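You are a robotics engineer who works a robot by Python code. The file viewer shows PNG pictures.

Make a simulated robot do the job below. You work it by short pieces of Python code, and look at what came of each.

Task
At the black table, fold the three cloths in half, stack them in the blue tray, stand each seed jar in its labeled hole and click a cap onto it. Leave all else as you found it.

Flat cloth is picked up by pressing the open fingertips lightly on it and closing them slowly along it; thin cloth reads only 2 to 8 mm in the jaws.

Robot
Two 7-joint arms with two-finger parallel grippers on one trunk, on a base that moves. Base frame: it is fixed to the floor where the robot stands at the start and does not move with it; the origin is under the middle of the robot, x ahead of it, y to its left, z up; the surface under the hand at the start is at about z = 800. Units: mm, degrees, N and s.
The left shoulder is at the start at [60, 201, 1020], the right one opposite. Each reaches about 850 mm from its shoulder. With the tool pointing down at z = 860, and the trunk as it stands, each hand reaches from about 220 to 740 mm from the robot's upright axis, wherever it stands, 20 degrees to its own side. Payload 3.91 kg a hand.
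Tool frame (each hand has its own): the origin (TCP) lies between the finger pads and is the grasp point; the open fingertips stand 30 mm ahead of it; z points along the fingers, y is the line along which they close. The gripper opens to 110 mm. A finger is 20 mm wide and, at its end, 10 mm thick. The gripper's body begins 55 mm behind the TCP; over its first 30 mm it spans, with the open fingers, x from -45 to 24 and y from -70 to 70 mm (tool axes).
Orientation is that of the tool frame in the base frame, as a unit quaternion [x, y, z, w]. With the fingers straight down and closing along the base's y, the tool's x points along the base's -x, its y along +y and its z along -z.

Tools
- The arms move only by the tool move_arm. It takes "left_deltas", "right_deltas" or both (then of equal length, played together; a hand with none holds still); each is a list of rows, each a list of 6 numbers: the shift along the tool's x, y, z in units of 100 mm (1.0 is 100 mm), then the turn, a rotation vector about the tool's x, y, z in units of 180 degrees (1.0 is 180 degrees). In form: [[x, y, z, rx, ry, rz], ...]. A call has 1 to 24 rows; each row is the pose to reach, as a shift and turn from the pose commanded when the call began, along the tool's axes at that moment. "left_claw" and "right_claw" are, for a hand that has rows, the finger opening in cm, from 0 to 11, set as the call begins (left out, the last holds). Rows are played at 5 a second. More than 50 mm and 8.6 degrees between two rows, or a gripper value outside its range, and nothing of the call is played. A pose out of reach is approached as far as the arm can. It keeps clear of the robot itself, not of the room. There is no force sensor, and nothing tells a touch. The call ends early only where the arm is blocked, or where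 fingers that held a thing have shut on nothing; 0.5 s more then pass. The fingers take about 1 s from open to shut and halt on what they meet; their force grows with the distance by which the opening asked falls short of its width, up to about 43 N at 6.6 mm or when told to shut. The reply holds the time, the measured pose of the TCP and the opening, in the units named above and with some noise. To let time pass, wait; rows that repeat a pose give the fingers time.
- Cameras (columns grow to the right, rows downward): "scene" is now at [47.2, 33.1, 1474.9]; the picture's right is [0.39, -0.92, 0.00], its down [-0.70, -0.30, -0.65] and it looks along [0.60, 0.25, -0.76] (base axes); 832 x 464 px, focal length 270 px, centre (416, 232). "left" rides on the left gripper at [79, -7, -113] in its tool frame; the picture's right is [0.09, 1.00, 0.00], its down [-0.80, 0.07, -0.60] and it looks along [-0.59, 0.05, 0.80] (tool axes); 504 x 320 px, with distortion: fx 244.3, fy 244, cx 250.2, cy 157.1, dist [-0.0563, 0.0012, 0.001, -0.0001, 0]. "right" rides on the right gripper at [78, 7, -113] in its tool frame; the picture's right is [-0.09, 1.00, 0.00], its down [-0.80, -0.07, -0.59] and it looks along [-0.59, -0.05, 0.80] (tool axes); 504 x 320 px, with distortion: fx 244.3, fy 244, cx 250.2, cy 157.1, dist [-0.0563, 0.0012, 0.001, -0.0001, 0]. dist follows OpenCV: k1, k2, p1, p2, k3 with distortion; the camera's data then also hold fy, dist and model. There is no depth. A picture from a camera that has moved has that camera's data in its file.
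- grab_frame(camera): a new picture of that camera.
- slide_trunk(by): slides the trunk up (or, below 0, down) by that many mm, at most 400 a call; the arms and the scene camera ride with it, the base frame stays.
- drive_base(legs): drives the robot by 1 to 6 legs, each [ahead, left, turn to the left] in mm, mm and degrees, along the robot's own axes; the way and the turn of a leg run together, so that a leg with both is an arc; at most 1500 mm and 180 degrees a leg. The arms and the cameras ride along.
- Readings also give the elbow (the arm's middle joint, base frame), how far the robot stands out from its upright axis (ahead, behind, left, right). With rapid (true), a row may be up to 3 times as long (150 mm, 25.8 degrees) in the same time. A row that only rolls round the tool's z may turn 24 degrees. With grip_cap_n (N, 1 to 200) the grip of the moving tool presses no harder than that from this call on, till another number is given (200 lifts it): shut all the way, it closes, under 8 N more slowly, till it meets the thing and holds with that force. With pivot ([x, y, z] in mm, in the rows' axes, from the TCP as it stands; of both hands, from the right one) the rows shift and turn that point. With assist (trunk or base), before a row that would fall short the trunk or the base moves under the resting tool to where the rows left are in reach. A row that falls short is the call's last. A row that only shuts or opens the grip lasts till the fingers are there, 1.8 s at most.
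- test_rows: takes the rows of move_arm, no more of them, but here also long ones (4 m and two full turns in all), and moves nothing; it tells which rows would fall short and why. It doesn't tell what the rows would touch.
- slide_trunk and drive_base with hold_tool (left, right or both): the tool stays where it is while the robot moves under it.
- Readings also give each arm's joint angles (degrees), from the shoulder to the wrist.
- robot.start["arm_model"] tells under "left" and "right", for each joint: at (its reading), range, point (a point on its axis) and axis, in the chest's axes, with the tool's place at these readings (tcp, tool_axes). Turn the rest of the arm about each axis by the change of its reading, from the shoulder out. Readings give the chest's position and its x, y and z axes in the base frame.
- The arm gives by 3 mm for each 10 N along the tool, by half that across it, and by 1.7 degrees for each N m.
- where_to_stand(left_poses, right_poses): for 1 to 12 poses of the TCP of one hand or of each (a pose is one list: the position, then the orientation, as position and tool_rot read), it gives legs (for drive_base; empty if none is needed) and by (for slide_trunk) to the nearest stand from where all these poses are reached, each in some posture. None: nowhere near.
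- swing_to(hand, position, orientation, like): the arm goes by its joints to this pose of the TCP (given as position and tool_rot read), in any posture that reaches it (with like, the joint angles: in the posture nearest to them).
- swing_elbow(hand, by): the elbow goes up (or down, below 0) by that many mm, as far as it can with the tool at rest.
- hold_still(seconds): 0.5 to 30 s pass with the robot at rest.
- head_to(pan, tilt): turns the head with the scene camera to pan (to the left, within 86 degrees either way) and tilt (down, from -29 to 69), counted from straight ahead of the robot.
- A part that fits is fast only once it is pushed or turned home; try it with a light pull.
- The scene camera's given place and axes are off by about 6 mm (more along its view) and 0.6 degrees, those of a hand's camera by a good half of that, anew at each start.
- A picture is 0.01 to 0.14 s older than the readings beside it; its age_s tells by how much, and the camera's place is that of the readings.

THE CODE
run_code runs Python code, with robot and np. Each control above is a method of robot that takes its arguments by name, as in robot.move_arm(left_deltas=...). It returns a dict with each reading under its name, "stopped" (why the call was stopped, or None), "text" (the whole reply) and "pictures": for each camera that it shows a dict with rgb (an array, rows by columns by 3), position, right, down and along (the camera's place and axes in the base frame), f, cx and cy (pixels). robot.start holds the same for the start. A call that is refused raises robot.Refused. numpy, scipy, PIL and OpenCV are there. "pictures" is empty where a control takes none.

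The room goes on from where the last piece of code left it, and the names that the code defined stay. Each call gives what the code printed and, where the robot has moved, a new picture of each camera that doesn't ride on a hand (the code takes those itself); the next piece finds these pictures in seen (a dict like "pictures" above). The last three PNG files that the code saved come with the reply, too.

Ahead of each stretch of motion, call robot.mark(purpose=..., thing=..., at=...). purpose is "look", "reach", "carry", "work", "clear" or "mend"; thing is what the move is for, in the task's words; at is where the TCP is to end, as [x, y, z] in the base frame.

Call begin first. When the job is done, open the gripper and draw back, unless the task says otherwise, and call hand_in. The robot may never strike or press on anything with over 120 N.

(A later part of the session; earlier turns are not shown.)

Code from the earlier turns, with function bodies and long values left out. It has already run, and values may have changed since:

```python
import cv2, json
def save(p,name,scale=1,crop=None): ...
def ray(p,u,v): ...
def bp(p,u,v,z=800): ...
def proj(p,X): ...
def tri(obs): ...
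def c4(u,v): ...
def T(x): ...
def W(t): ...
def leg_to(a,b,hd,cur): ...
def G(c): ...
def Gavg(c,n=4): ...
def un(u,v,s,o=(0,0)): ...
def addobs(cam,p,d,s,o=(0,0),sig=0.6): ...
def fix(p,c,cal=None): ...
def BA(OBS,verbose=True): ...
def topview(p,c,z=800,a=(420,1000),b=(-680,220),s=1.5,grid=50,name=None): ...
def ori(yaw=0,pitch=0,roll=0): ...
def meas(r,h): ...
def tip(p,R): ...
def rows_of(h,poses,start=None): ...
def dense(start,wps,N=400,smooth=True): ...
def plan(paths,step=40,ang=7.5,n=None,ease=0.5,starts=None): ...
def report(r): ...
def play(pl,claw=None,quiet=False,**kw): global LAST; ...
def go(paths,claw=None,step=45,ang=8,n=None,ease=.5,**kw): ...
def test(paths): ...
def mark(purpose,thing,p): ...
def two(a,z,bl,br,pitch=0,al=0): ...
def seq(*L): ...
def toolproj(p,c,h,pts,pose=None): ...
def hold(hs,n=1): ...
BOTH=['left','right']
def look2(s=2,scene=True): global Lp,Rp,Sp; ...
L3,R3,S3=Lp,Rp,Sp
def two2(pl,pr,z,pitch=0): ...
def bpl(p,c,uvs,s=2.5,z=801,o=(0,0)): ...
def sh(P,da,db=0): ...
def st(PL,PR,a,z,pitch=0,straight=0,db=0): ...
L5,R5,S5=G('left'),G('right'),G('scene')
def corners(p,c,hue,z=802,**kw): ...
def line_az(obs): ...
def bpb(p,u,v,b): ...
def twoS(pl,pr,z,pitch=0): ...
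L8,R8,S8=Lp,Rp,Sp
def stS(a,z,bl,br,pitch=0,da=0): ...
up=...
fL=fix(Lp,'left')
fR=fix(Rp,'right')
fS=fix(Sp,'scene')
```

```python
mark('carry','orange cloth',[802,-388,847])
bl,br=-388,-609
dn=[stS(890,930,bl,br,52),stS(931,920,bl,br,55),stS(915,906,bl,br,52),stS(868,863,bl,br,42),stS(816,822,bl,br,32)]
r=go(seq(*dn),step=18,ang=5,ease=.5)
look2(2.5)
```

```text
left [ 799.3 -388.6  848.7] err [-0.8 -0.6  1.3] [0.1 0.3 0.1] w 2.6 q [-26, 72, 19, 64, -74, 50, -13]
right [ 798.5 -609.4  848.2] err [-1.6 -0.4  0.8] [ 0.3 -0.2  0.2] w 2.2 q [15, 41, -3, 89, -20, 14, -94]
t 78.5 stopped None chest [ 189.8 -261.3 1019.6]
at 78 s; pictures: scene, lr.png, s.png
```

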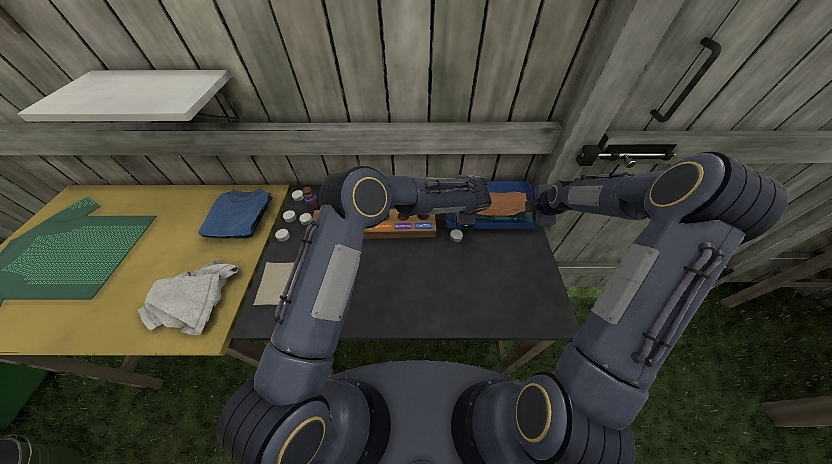

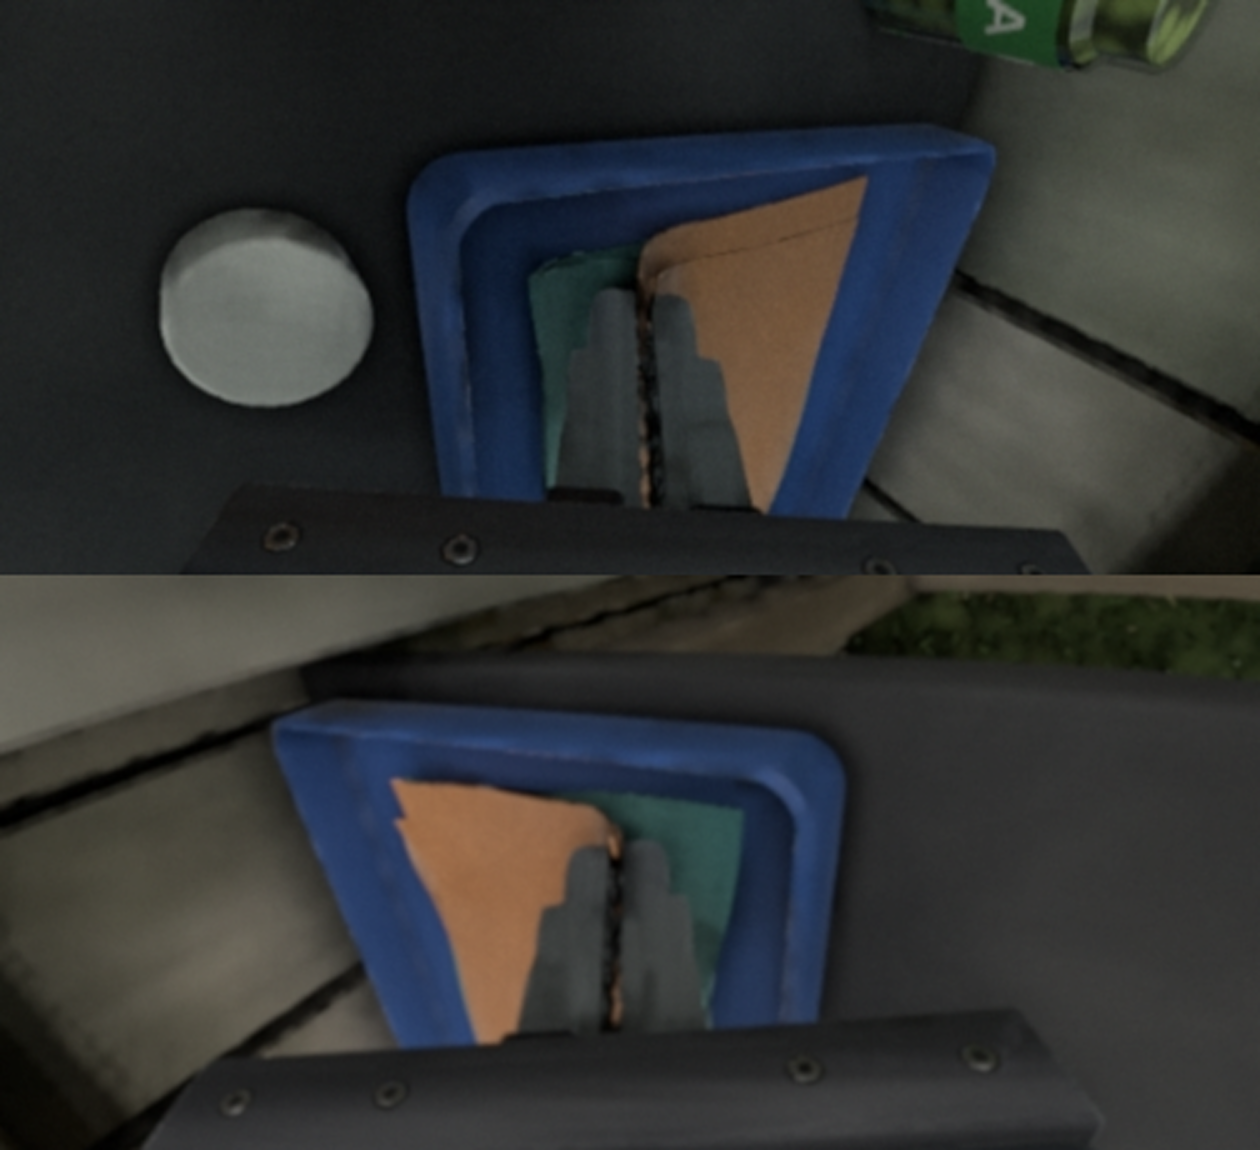

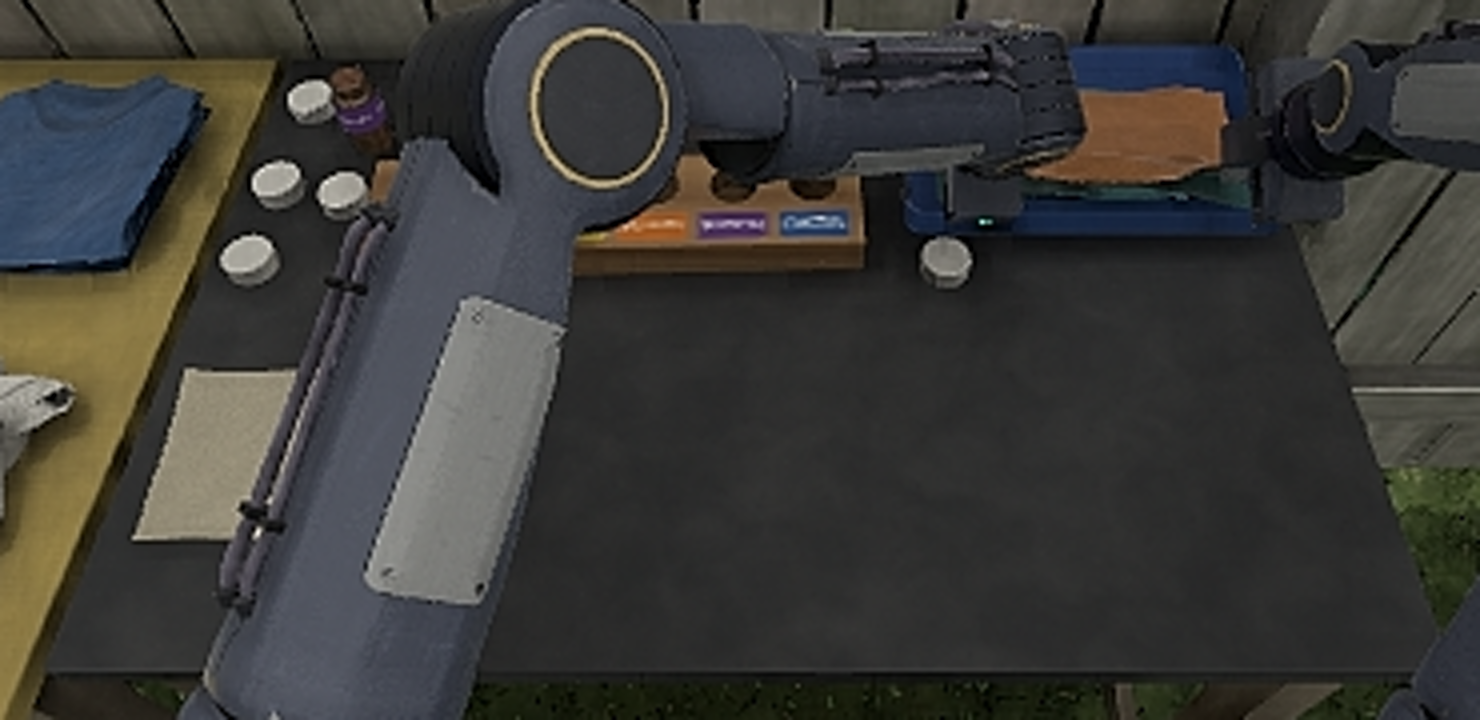

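```python
mark('clear','orange cloth',[770,-388,885])
pl=seq(stS(815,823,bl,br,32),stS(812,825,bl,br,32),stS(805,830,bl,br,32),stS(795,842,bl,br,31),stS(783,860,bl+2,br+2,29))
r=play(pl,claw={'left':18,'right':18},quiet=True)
mark('reach','beige cloth',[527,157,831])
r=go(seq(stS(660,882,-180,-401,14),stS(560,872,100,-118,3),twoS((529,155),(523,-60),836),twoS((527,157),(521,-58),816)),claw={'left':40,'right':29},ease=.6)
look2(2.5)
```

```text
left [525.6 156.7 847.1] err [-1.4 -0.3  1.1] [ 0.1 -0.1  0.1] w 39.6 q [53, 20, 22, 115, -38, 41, -95]
right [520.2 -58.4 846.5] err [-0.8 -0.4  0.5] [ 0.2 -0.1 -0.2] w 29.3 q [-56, 63, -1, 84, -13, 50, -25]
t 85.0 stopped None chest [ 188.7 -258.4 1020.1]
at 85 s; pictures: scene, lr.png, s.png
```

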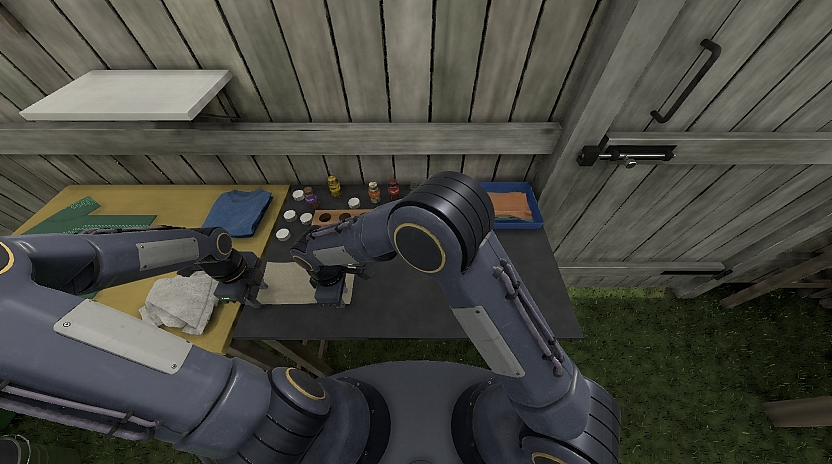

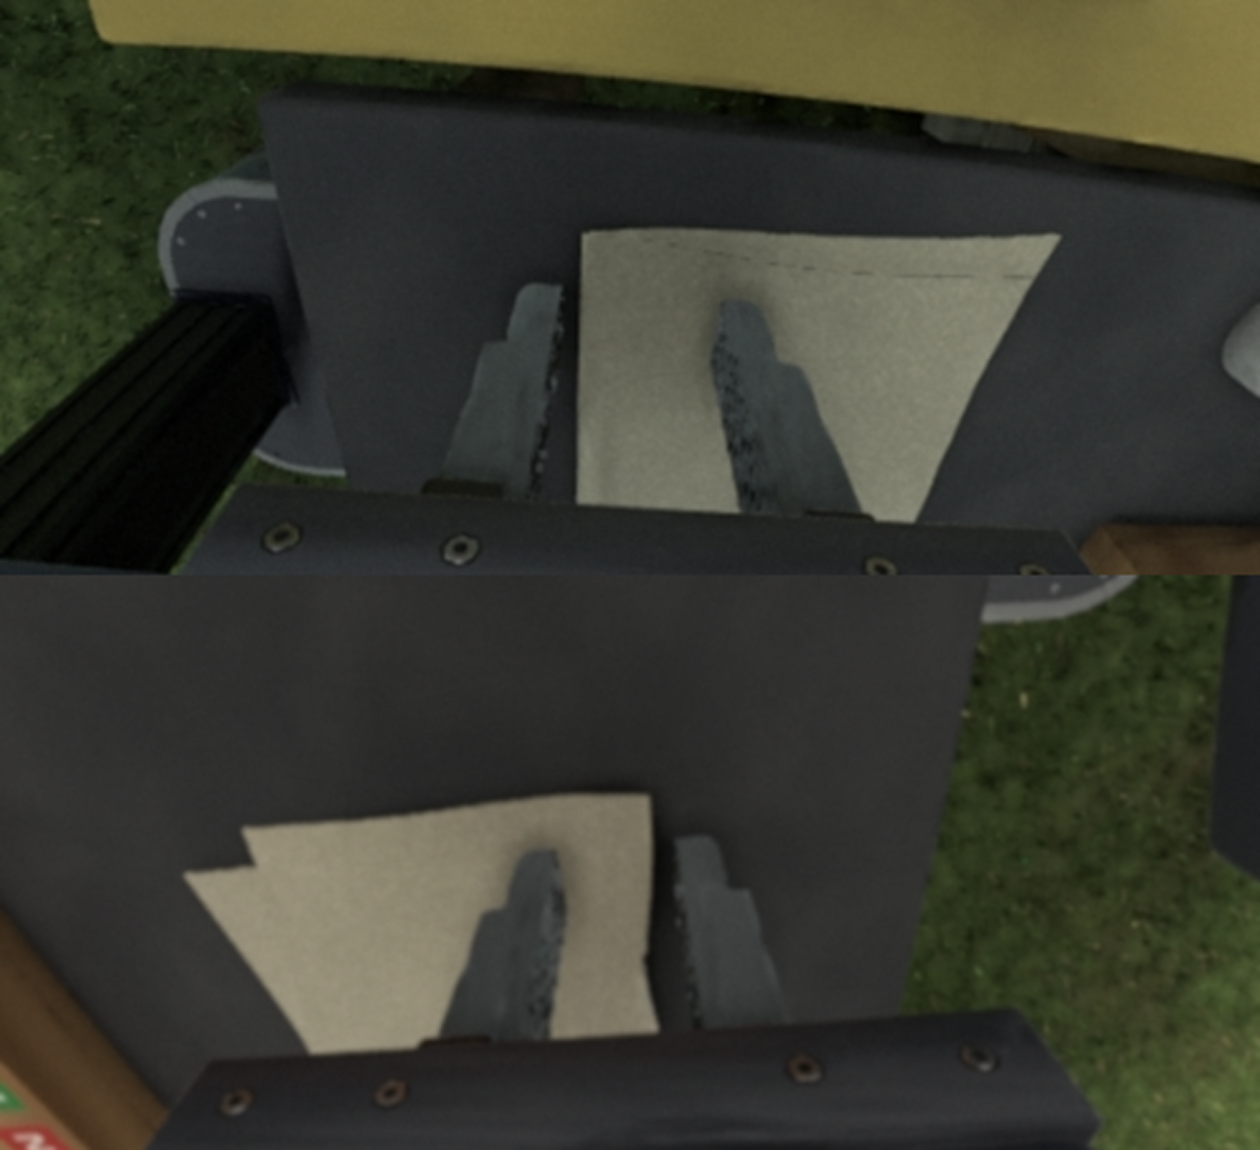

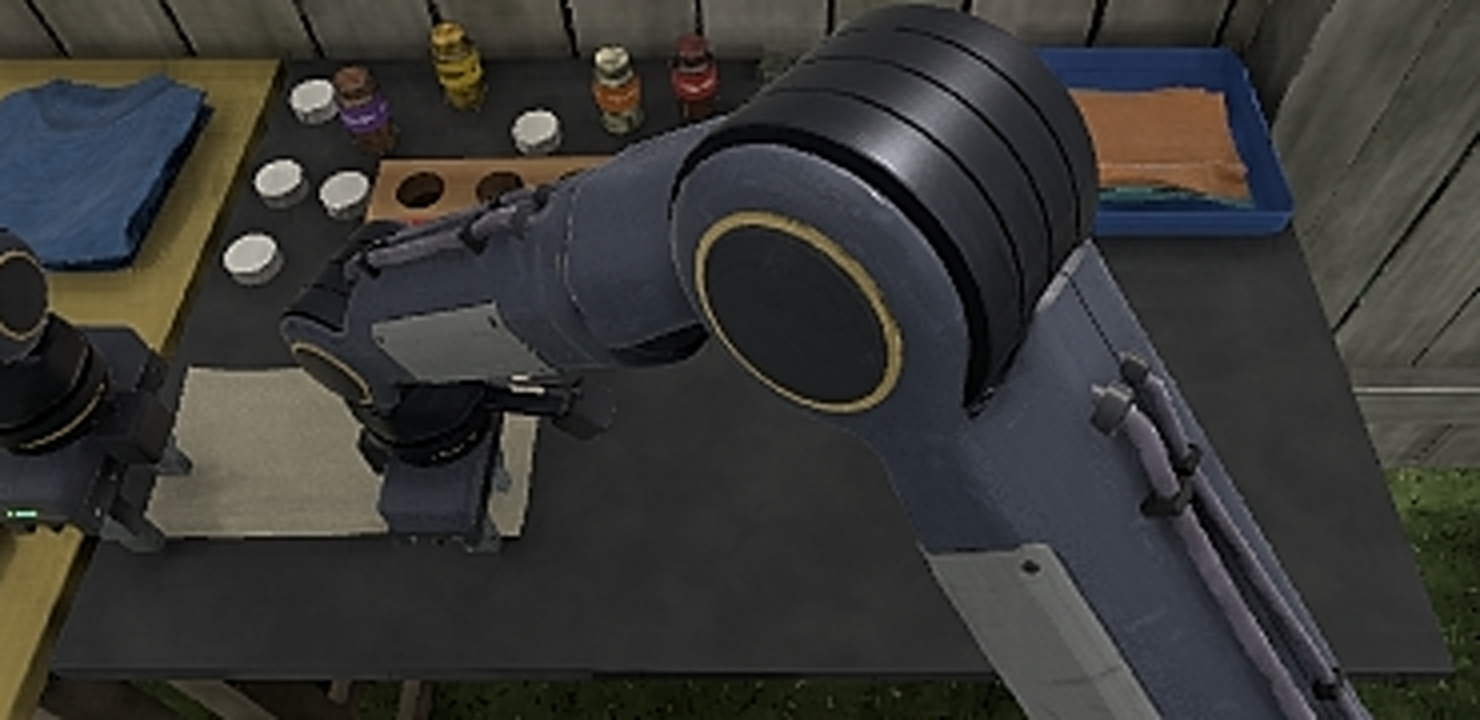

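```python
print('left',bpl(Lp,'left',[(583,234),(1060,235),(1032,277)],z=803),'right',bpl(Rp,'right',[(651,795-575),(241,828-575),(183,873-575)],z=803))
r=go(seq(twoS((526.5,157),(520,-58),798.7,1)),n=2,ease=1)
mark('work','beige cloth',[546,157,832])
r=go(seq(twoS((526.5,157),(538,-58),798.7,1)),n=4,ease=.5)
Rq=G('right')
r=go(seq(twoS((546,157),(552,-58),798.7,0)),n=10,ease=0,claw={'left':0,'right':0},grip_cap_n=7.9)
if max(r['left_grip_width'],r['right_grip_width'])>6: r=play(hold(BOTH))
look2(2.5,False); save(Rq,'r.png',2)
```

```text
left [array([509.6, 173.6]), array([638.4, 186.3]), array([636.4, 173.4])] right [array([511.2, -74.5]), array([627.1, -76.9]), array([651.8, -65.2])]
left [524.7 156.4 831.4] err [-1.3 -0.6  2.7] [-0.   0.   0.1] w 39.6 q [53, 22, 20, 116, -40, 38, -93]
right [517.9 -58.2 831.3] err [-1.5 -0.2  2.6] [ 0.  -0.1 -0.1] w 29.3 q [-57, 65, -2, 84, -14, 48, -24]
t 85.8 stopped None chest [ 188.2 -258.6 1020.4]
left [524.7 156.5 831.4] err [-1.2 -0.5  2.7] [ 0.  -0.1 -0.1] w 39.6 q [53, 22, 20, 116, -40, 38, -94]
right [536.2 -58.1 831.3] err [-1.3 -0.1  2.6] [ 0.1 -0.  -0.1] w 29.0 q [-55, 66, -2, 81, -14, 49, -26]
t 87.0 stopped None chest [ 188.1 -258.8 1020.1]
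left [543.6 155.7 831.9] err [-2.4 -1.3  3.2] [0.2 0.1 0.1] w 5.1 q [50, 24, 20, 112, -41, 41, -92]
right [548.8 -57.9 831.9] err [-3.2  0.1  3.2] [0.2 0.3 0.2] w 2.0 q [-53, 67, -1, 79, -14, 52, -28]
t 89.4 stopped None chest [ 187.5 -258.9 1020.2]
at 90 s; pictures: scene, lr.png, r.png
```

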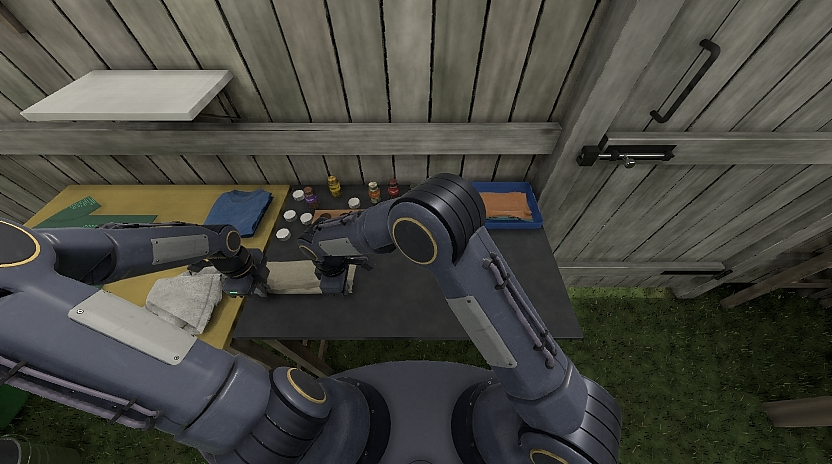

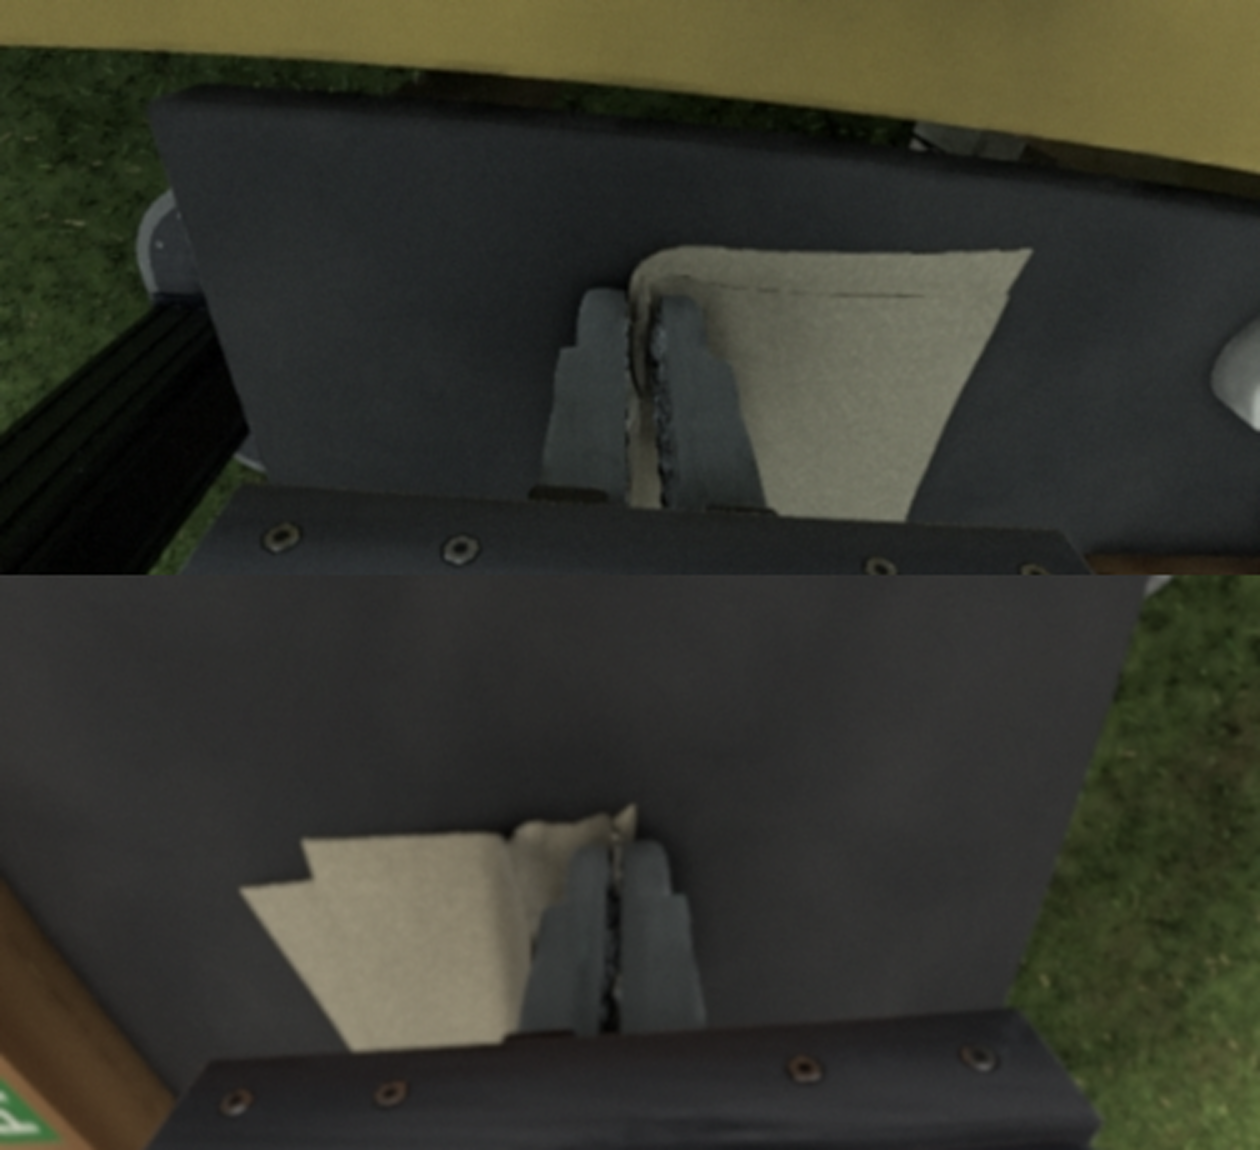

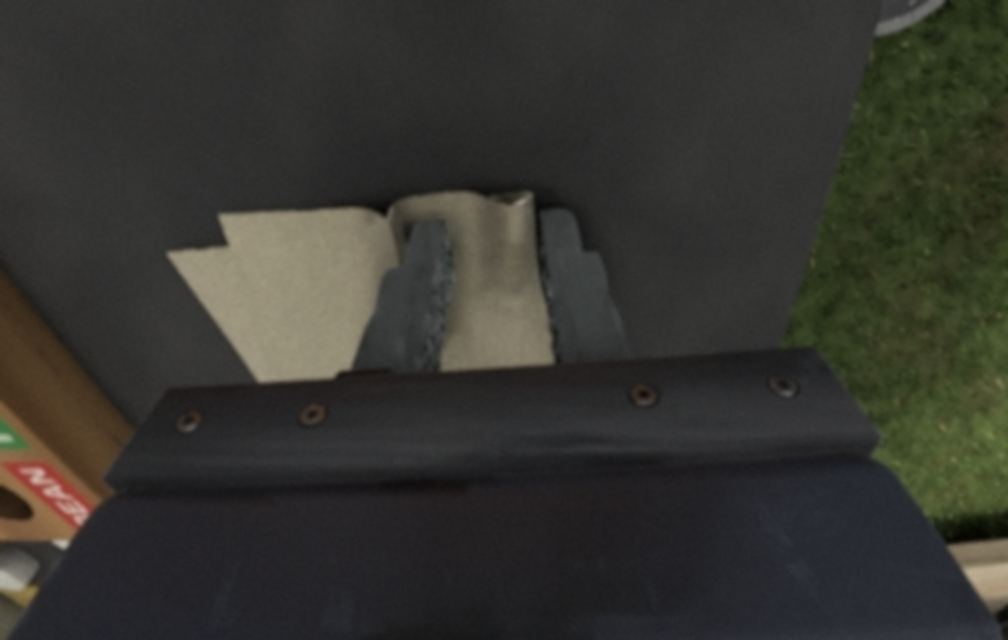

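```python
mark('carry','beige cloth',[810,-389,960])
up=[stS(548,803,157,-58,0,-3),stS(572,860,157,-58,2,-2),stS(610,935,120,-95,8)]
r=go(seq(*up),claw={'left':0,'right':0},grip_cap_n=200,step=30,ang=7,ease=.5)
look2(2.5)
```

```text
left [604.7 119.4 965.9] err [-1.1 -0.6  1.2] [0.  0.1 0.1] w 2.2 q [44, 12, 29, 104, -28, 55, -94]
right [604.6 -95.5 966. ] err [-1.3 -0.5  1.3] [ 0.1 -0.   0.2] w 2.0 q [-54, 52, -5, 76, -17, 63, -33]
t 91.5 stopped None chest [ 188.8 -258.6 1019. ]
at 92 s; pictures: scene, lr.png, s.png
```

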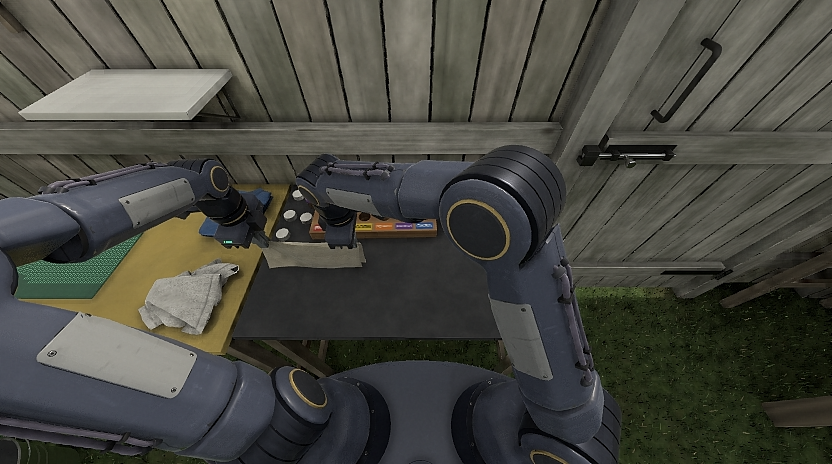

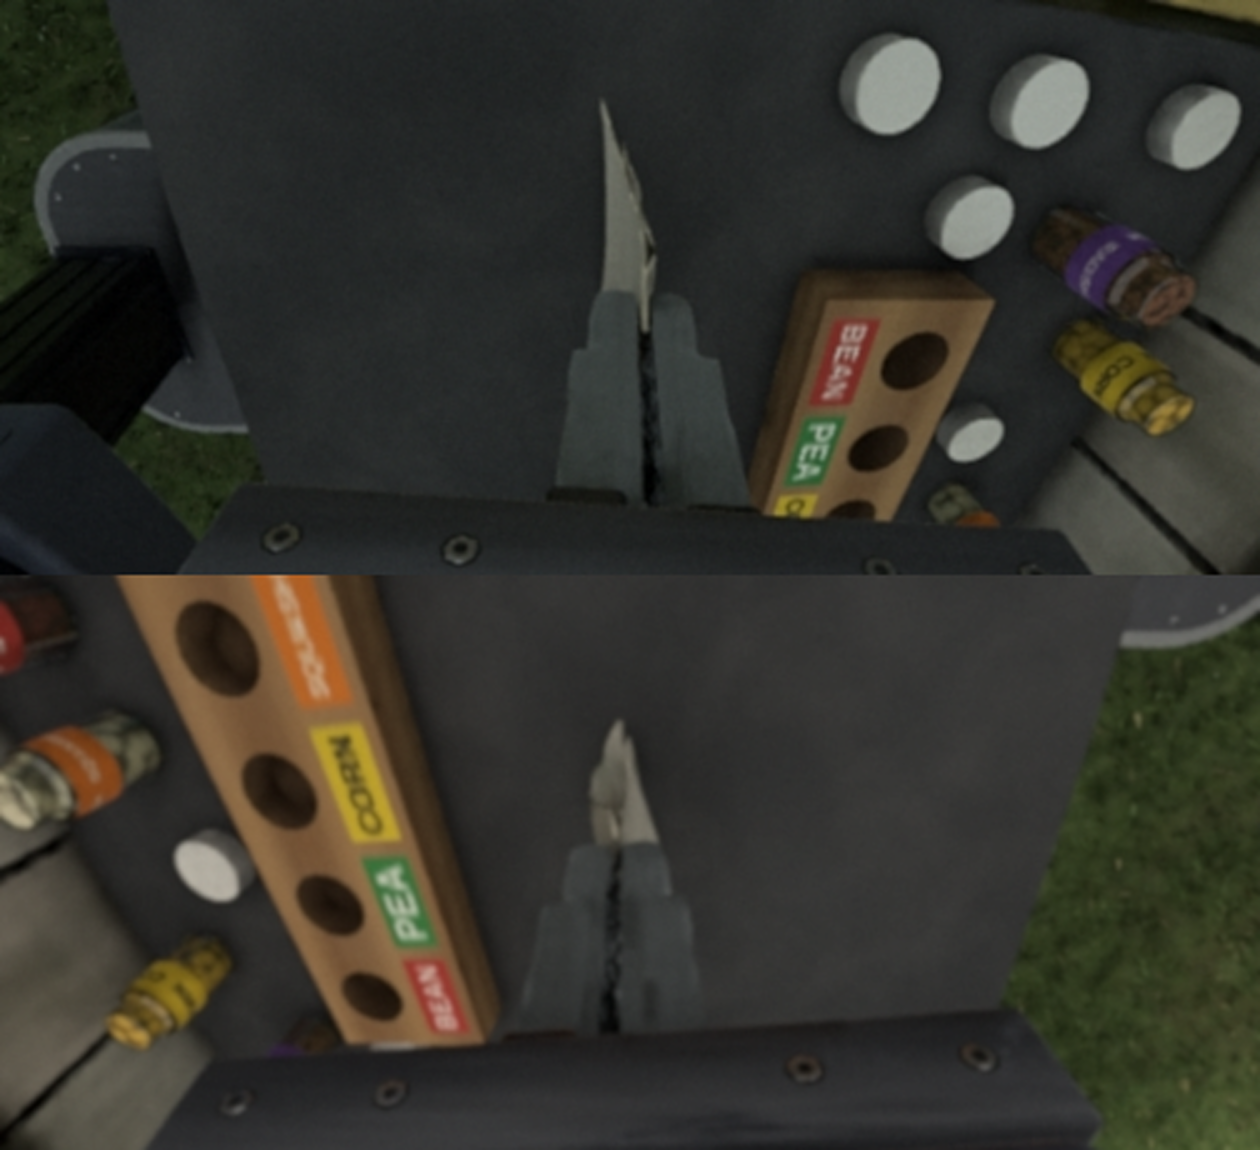

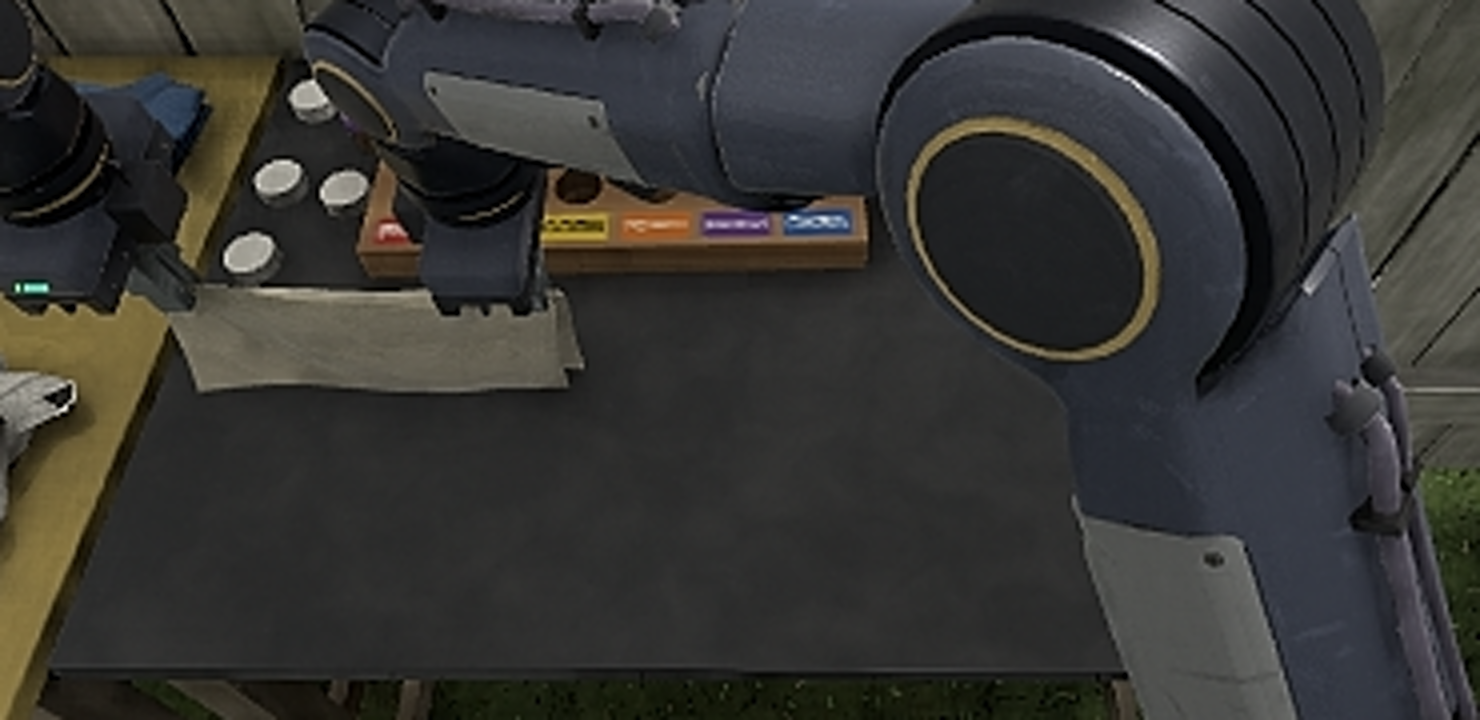

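```python
L9,R9,S9=Lp,Rp,Sp
fL=fix(Lp,'left');fR=fix(Rp,'right');fS=fix(Sp,'scene')
for a,b in [((197,392),(fL,*un(603,98,2.5))),((570,386),(fR,*un(629,735-575,2.5))),((585,368),(fR,*un(619,719-575,2.5)))]:
    X,e=tri([(fS,*un(*a,4,(220,170))),b]);print(T(X),e)
save(Rp,'z.png',8,(215,45,285,125))
```

```text
[606.4 154.1 828.1] [array([ 0.7, -0.8]), array([-2.5, -1.8])]
[625.8 -93.2 799.3] [array([-0.1, -0. ]), array([ 0. , -0.4])]
[ 625.2 -107.6  825.4] [array([-0.3, -0.1]), array([ 0. , -0.8])]
at 92 s; pictures: z.png
```

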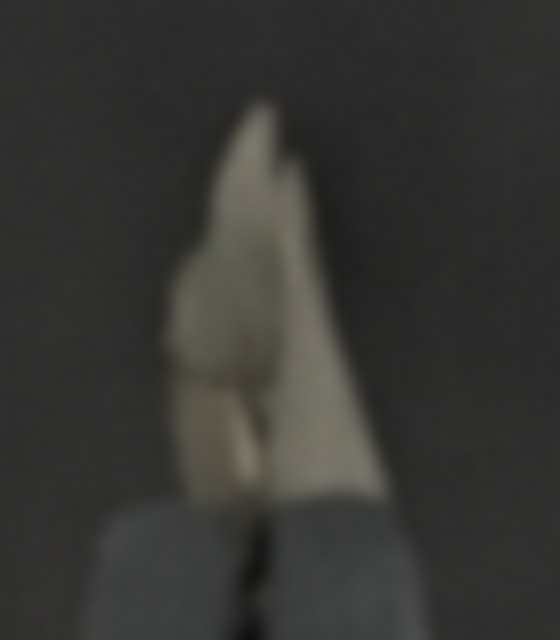

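```python
def stX(al,zl,ar,zr,bl,pitch): return {'left':tip([al,bl,zl],ori(-90,pitch)),'right':tip([ar,bl-214,zr],ori(90,pitch))}
path=[stX(640,950,640,965,-100,13),stX(690,952,690,970,-320,22),stX(780,948,775,968,-388,36),stX(880,932,872,953,-392,51)]
dn=[stX(930,922,920,940,-392,55),stX(916,908,905,924,-392,52),stX(868,866,853,872,-392,42),stX(817,826,799,825,-392,31)]
rr=robot.test_rows(**{h+'_deltas':rows_of(h,seq(*(path+dn))[h]) for h in BOTH}); print(rr['text'])
if 'every row' in rr['text']:
    mark('carry','beige cloth',[802,-392,852])
    r=go(seq(*path),step=36,ang=7,ease=.7)
    La,Ra=G('left'),G('right')
    if min(r['left_grip_width'],r['right_grip_width'])>1.2 and not r['stopped']:
        r=go(seq(*dn),step=18,ang=5,ease=.5)
    look2(2.5); save(np.vstack([La['rgb'][:230],Ra['rgb'][:230]]),'lr0.png',2)
```

```text
every row is in reach
left [ 855.8 -392.5  952.1] err [-0.9 -0.5  1.2] [-0.1 -0.   0.2] w 2.2 q [-29, 68, 16, 61, -90, 49, -5]
right [ 847.  -606.4  972.5] err [-1.7 -0.4  0.6] [0.3 0.  0. ] w 2.0 q [12, 33, -2, 88, -3, 6, -110]
t 100.6 stopped None chest [ 189.7 -261.4 1020.6]
left [ 800.4 -392.5  853.2] err [-1.1 -0.5  1.5] [ 0.1  0.1 -0. ] w 2.2 q [-24, 73, 23, 62, -76, 54, -15]
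right [ 782.7 -606.6  851.8] err [-0.8 -0.6  1.1] [ 0.2  0.  -0. ] w 2.0 q [10, 39, -10, 92, -6, 14, -106]
t 104.3 stopped None chest [ 189.7 -261.3 1019.8]
at 104 s; pictures: scene, lr.png, s.png, lr0.png
```

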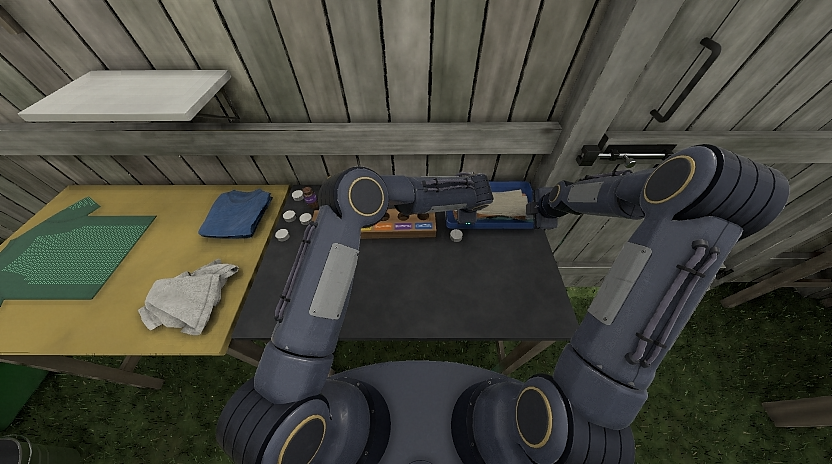

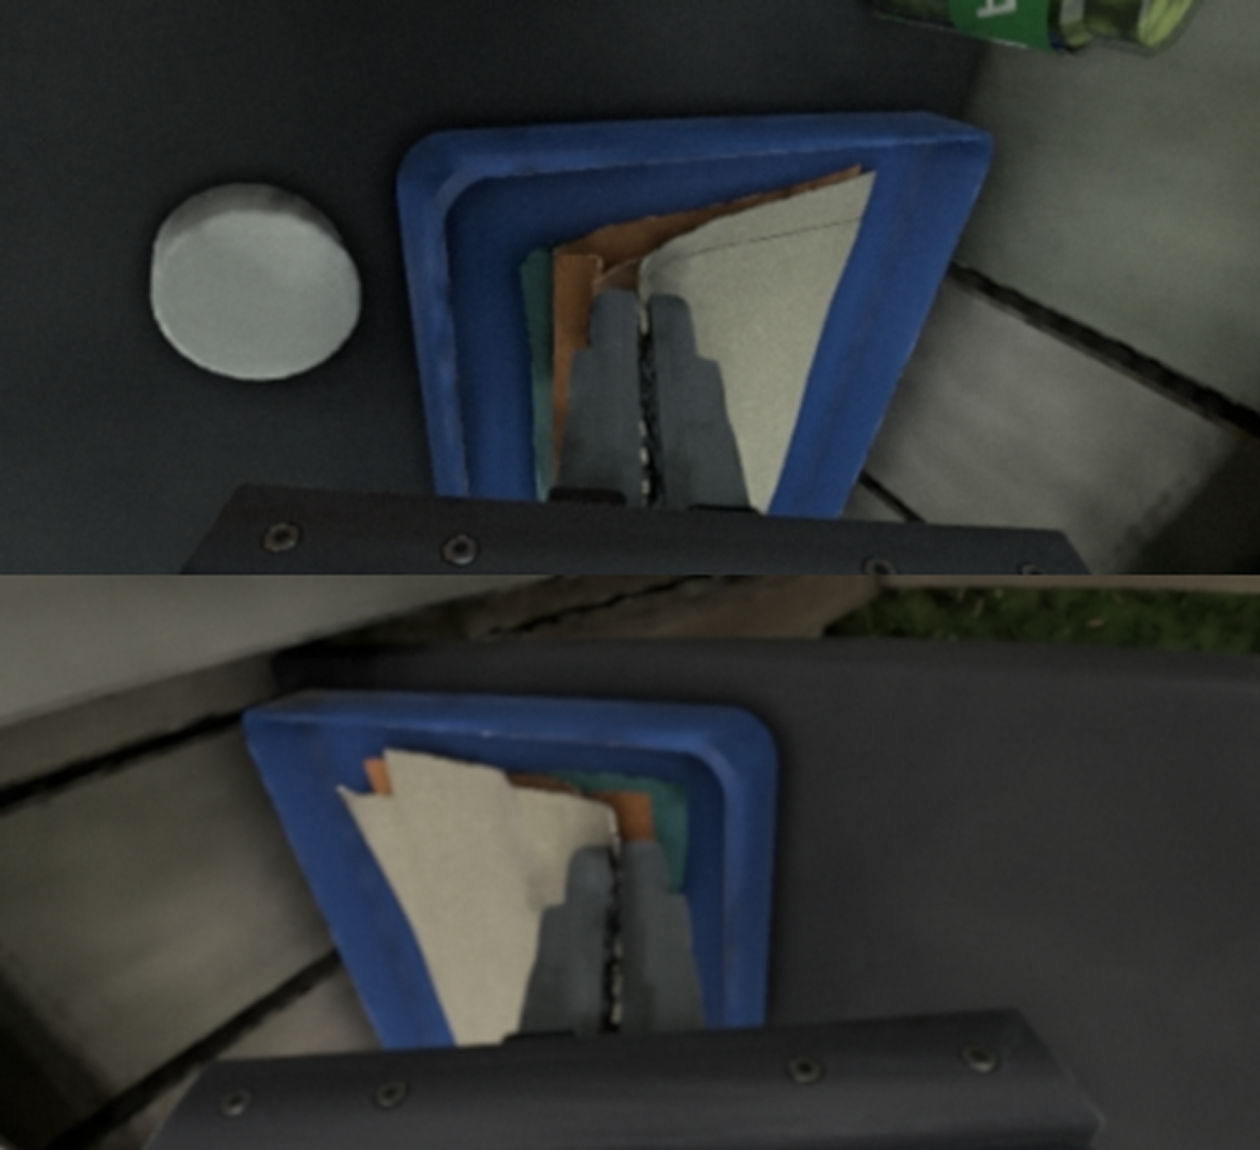

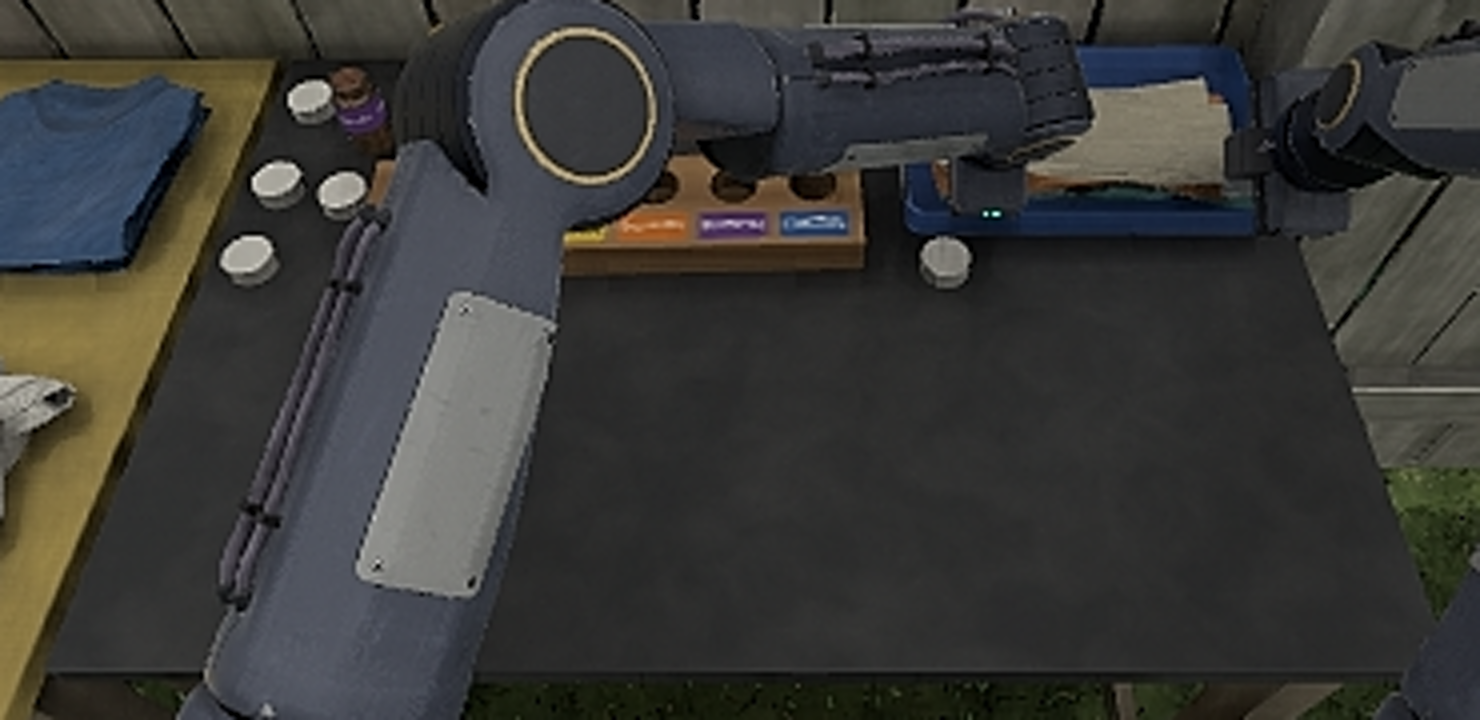

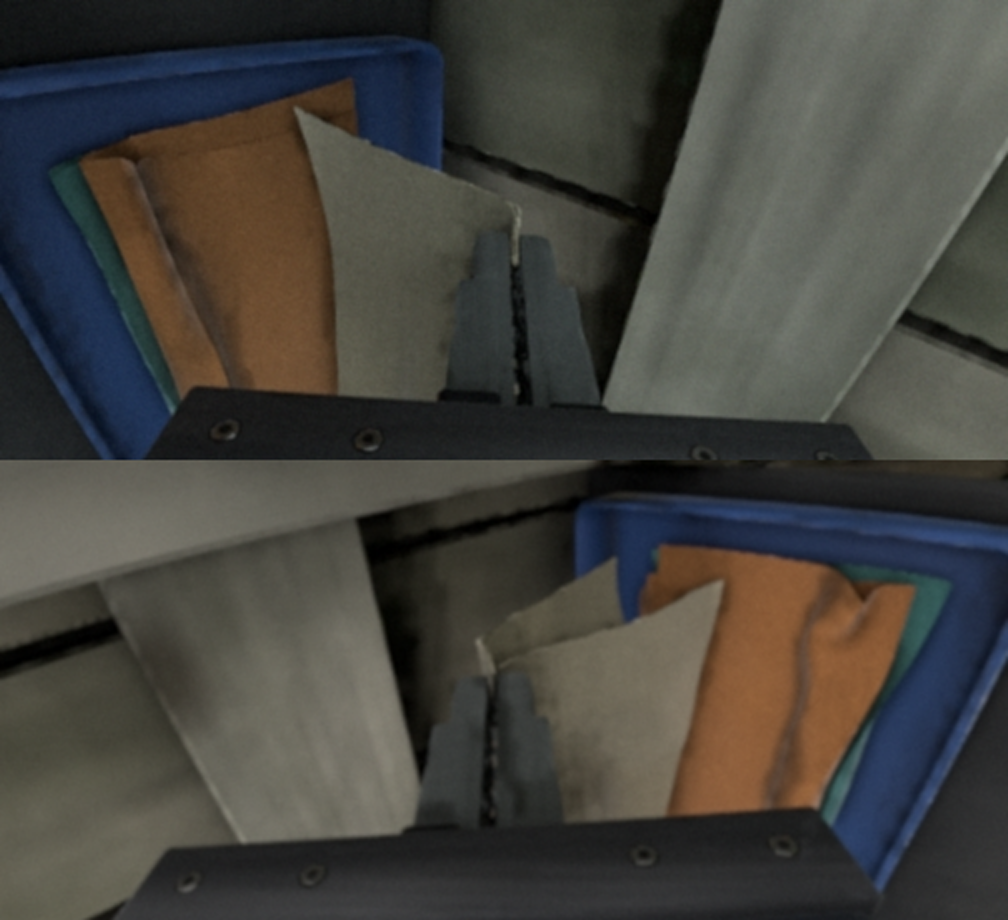

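```python
La9,Ra9,L10,R10=La,Ra,Lp,Rp
def F(p,c): return fix(p,c)
JO={'RADISH':[(L3,'left',un(1018,381,2.5)),(L9,'left',un(1168,300,2.5)),(S8,'scene',un(352,80,4,(220,170)))],
'CORN':[(L3,'left',un(1042,484,2.5)),(R3,'right',un(186,420,2.5)),(L9,'left',un(1170,413,2.5)),(R9,'right',un(131,455,2.5)),(S8,'scene',un(450,37,4,(220,170)))],
'SQUASH':[(R3,'right',un(62,137,2.5)),(L5,'left',un(880,178,2)),(S8,'scene',un(611,60,4,(220,170)))],
'BEAN':[(L5,'left',un(843,285,2)),(S8,'scene',un(691,48,4,(220,170)))],
'OKRA':[(R5,'right',un(235,337,2)),(S8,'scene',un(775,66,4,(220,170)))],
'PEA':[(R5,'right',un(146,258,2)),(S8,'scene',un(846,42,4,(220,170)))]}
JAR={}
for k,o in JO.items():
    X,e=tri([(fix(p,c),*uv) for p,c,uv in o]); JAR[k]=T(X); print(k,JAR[k],e)
def crop(p,box,s): return cv2.resize(p['rgb'][box[1]:box[3],box[0]:box[2]],None,fx=s,fy=s,interpolation=cv2.INTER_CUBIC)
def bright(a,g=.7): return (255*(a/255.)**g).astype(np.uint8)
save(bright(np.vstack([np.hstack([crop(L5,(370,40,470,120),6),crop(R3,(0,5,100,85),6)]),np.hstack([crop(L3,(350,100,450,180),6),crop(R5,(40,80,140,160),6)])])),'z.png')
```

```text
RADISH [865.4  98.3 873.7] [array([-0.2, -0.4]), array([-0.9,  0.2]), array([-0.1, -0.3])]
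CORN [915.9  31.3 874.9] [array([-0.9, -1. ]), array([-0.7, -0.1]), array([-1.3,  0.6]), array([-0.5, -0.6]), array([-0.8, -0.5])]
SQUASH [ 886.9 -107.   876. ] [array([ 0.7, -0.7]), array([-0.9, -0.1]), array([-0.2, -0.5])]
BEAN [ 901.4 -171.5  875.6] [array([-1.2, -0.4]), array([-0. , -0.4])]
OKRA [ 879.7 -240.6  872.7] [array([-0.8,  0.4]), array([0. , 0.3])]
PEA [ 912.  -299.1  871.3] [array([ 0.3, -0.1]), array([ 0. , -0.1])]
at 104 s; pictures: z.png
```

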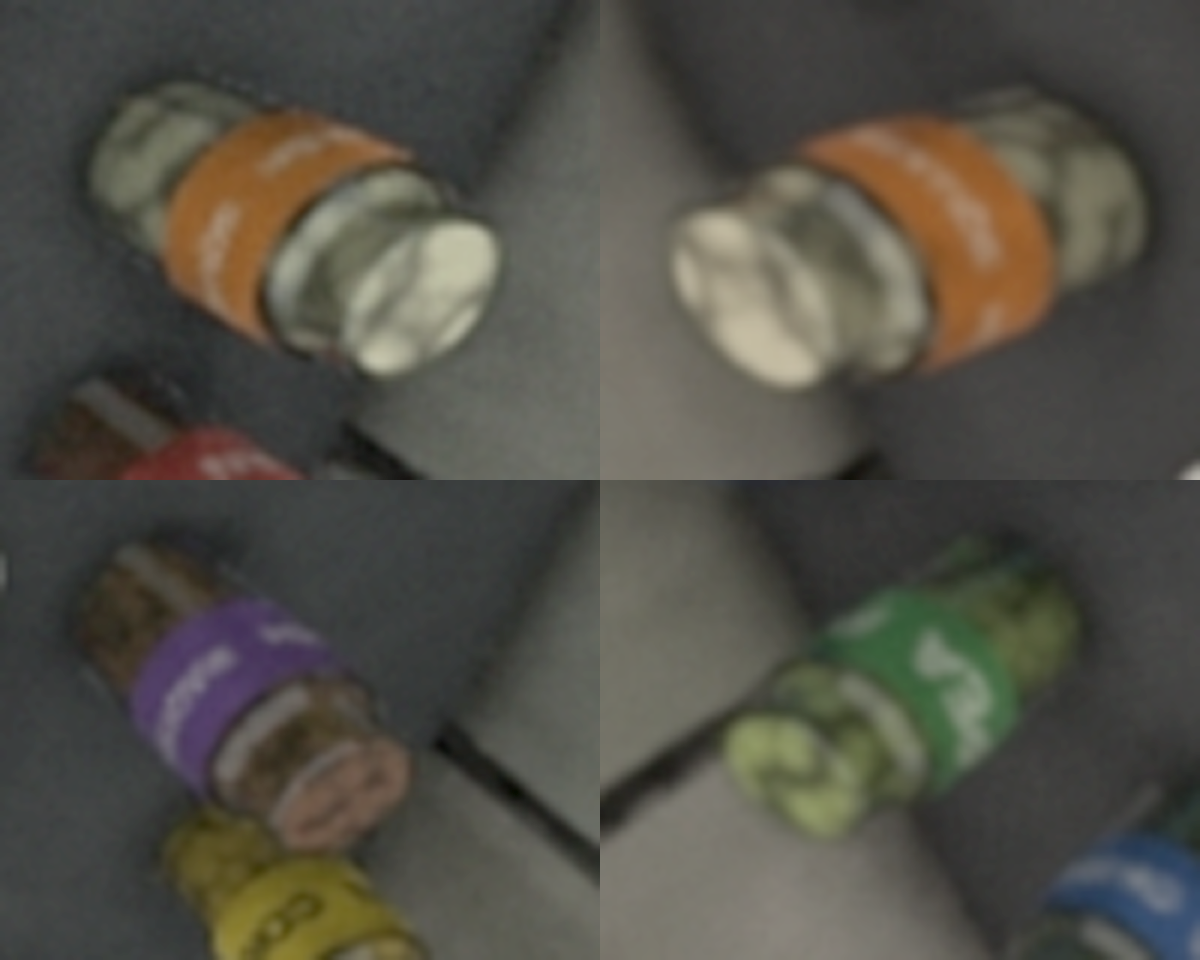

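```python
mark('clear','beige cloth',[770,-390,895])
pl=seq(stX(816,827,799,827,-392,31),stX(813,829,798,831,-392,31),stX(806,835,795,838,-392,31),stX(797,848,790,851,-392,30),stX(786,868,782,870,-388,29))
r=play(pl,claw={'left':16,'right':16},quiet=True)
PJ=25
def jar_pose(ab,ztip=842,back=0,pitch=PJ,yaw=0):
    R=ori(yaw,pitch); p=np.array([ab[0]+3,ab[1],ztip])-back*R[:,2]; return tip(p,R)
paths={'left':[tip([770,-200,915],ori(-50,27)),tip([800,50,915],ori(-8,25)),jar_pose(JAR['RADISH'],back=62)],
       'right':[tip([770,-460,915],ori(50,27)),tip([810,-275,915],ori(8,25)),jar_pose(JAR['OKRA'],back=62)]}
test(paths)
mark('reach','OKRA and RADISH seed jars',paths['right'][-1][0])
r=go(paths,claw={'left':52,'right':52},ease=.6)
look2(2.5)
```

```text
every row is in reach
left [828.3  97.8 926.6] err [-1.2 -0.5  1.2] [-0.1 -0.1 -0.1] w 52.1 q [27, 42, 24, 73, -42, 45, 7]
right [ 843.1 -241.5  926.5] err [-0.8 -0.9  1.1] [-0.1  0.1 -0.1] w 51.9 q [-47, 69, -50, 61, 24, 47, 11]
t 110.7 stopped None chest [ 189.8 -258.8 1020. ]
at 111 s; pictures: scene, lr.png, s.png
```

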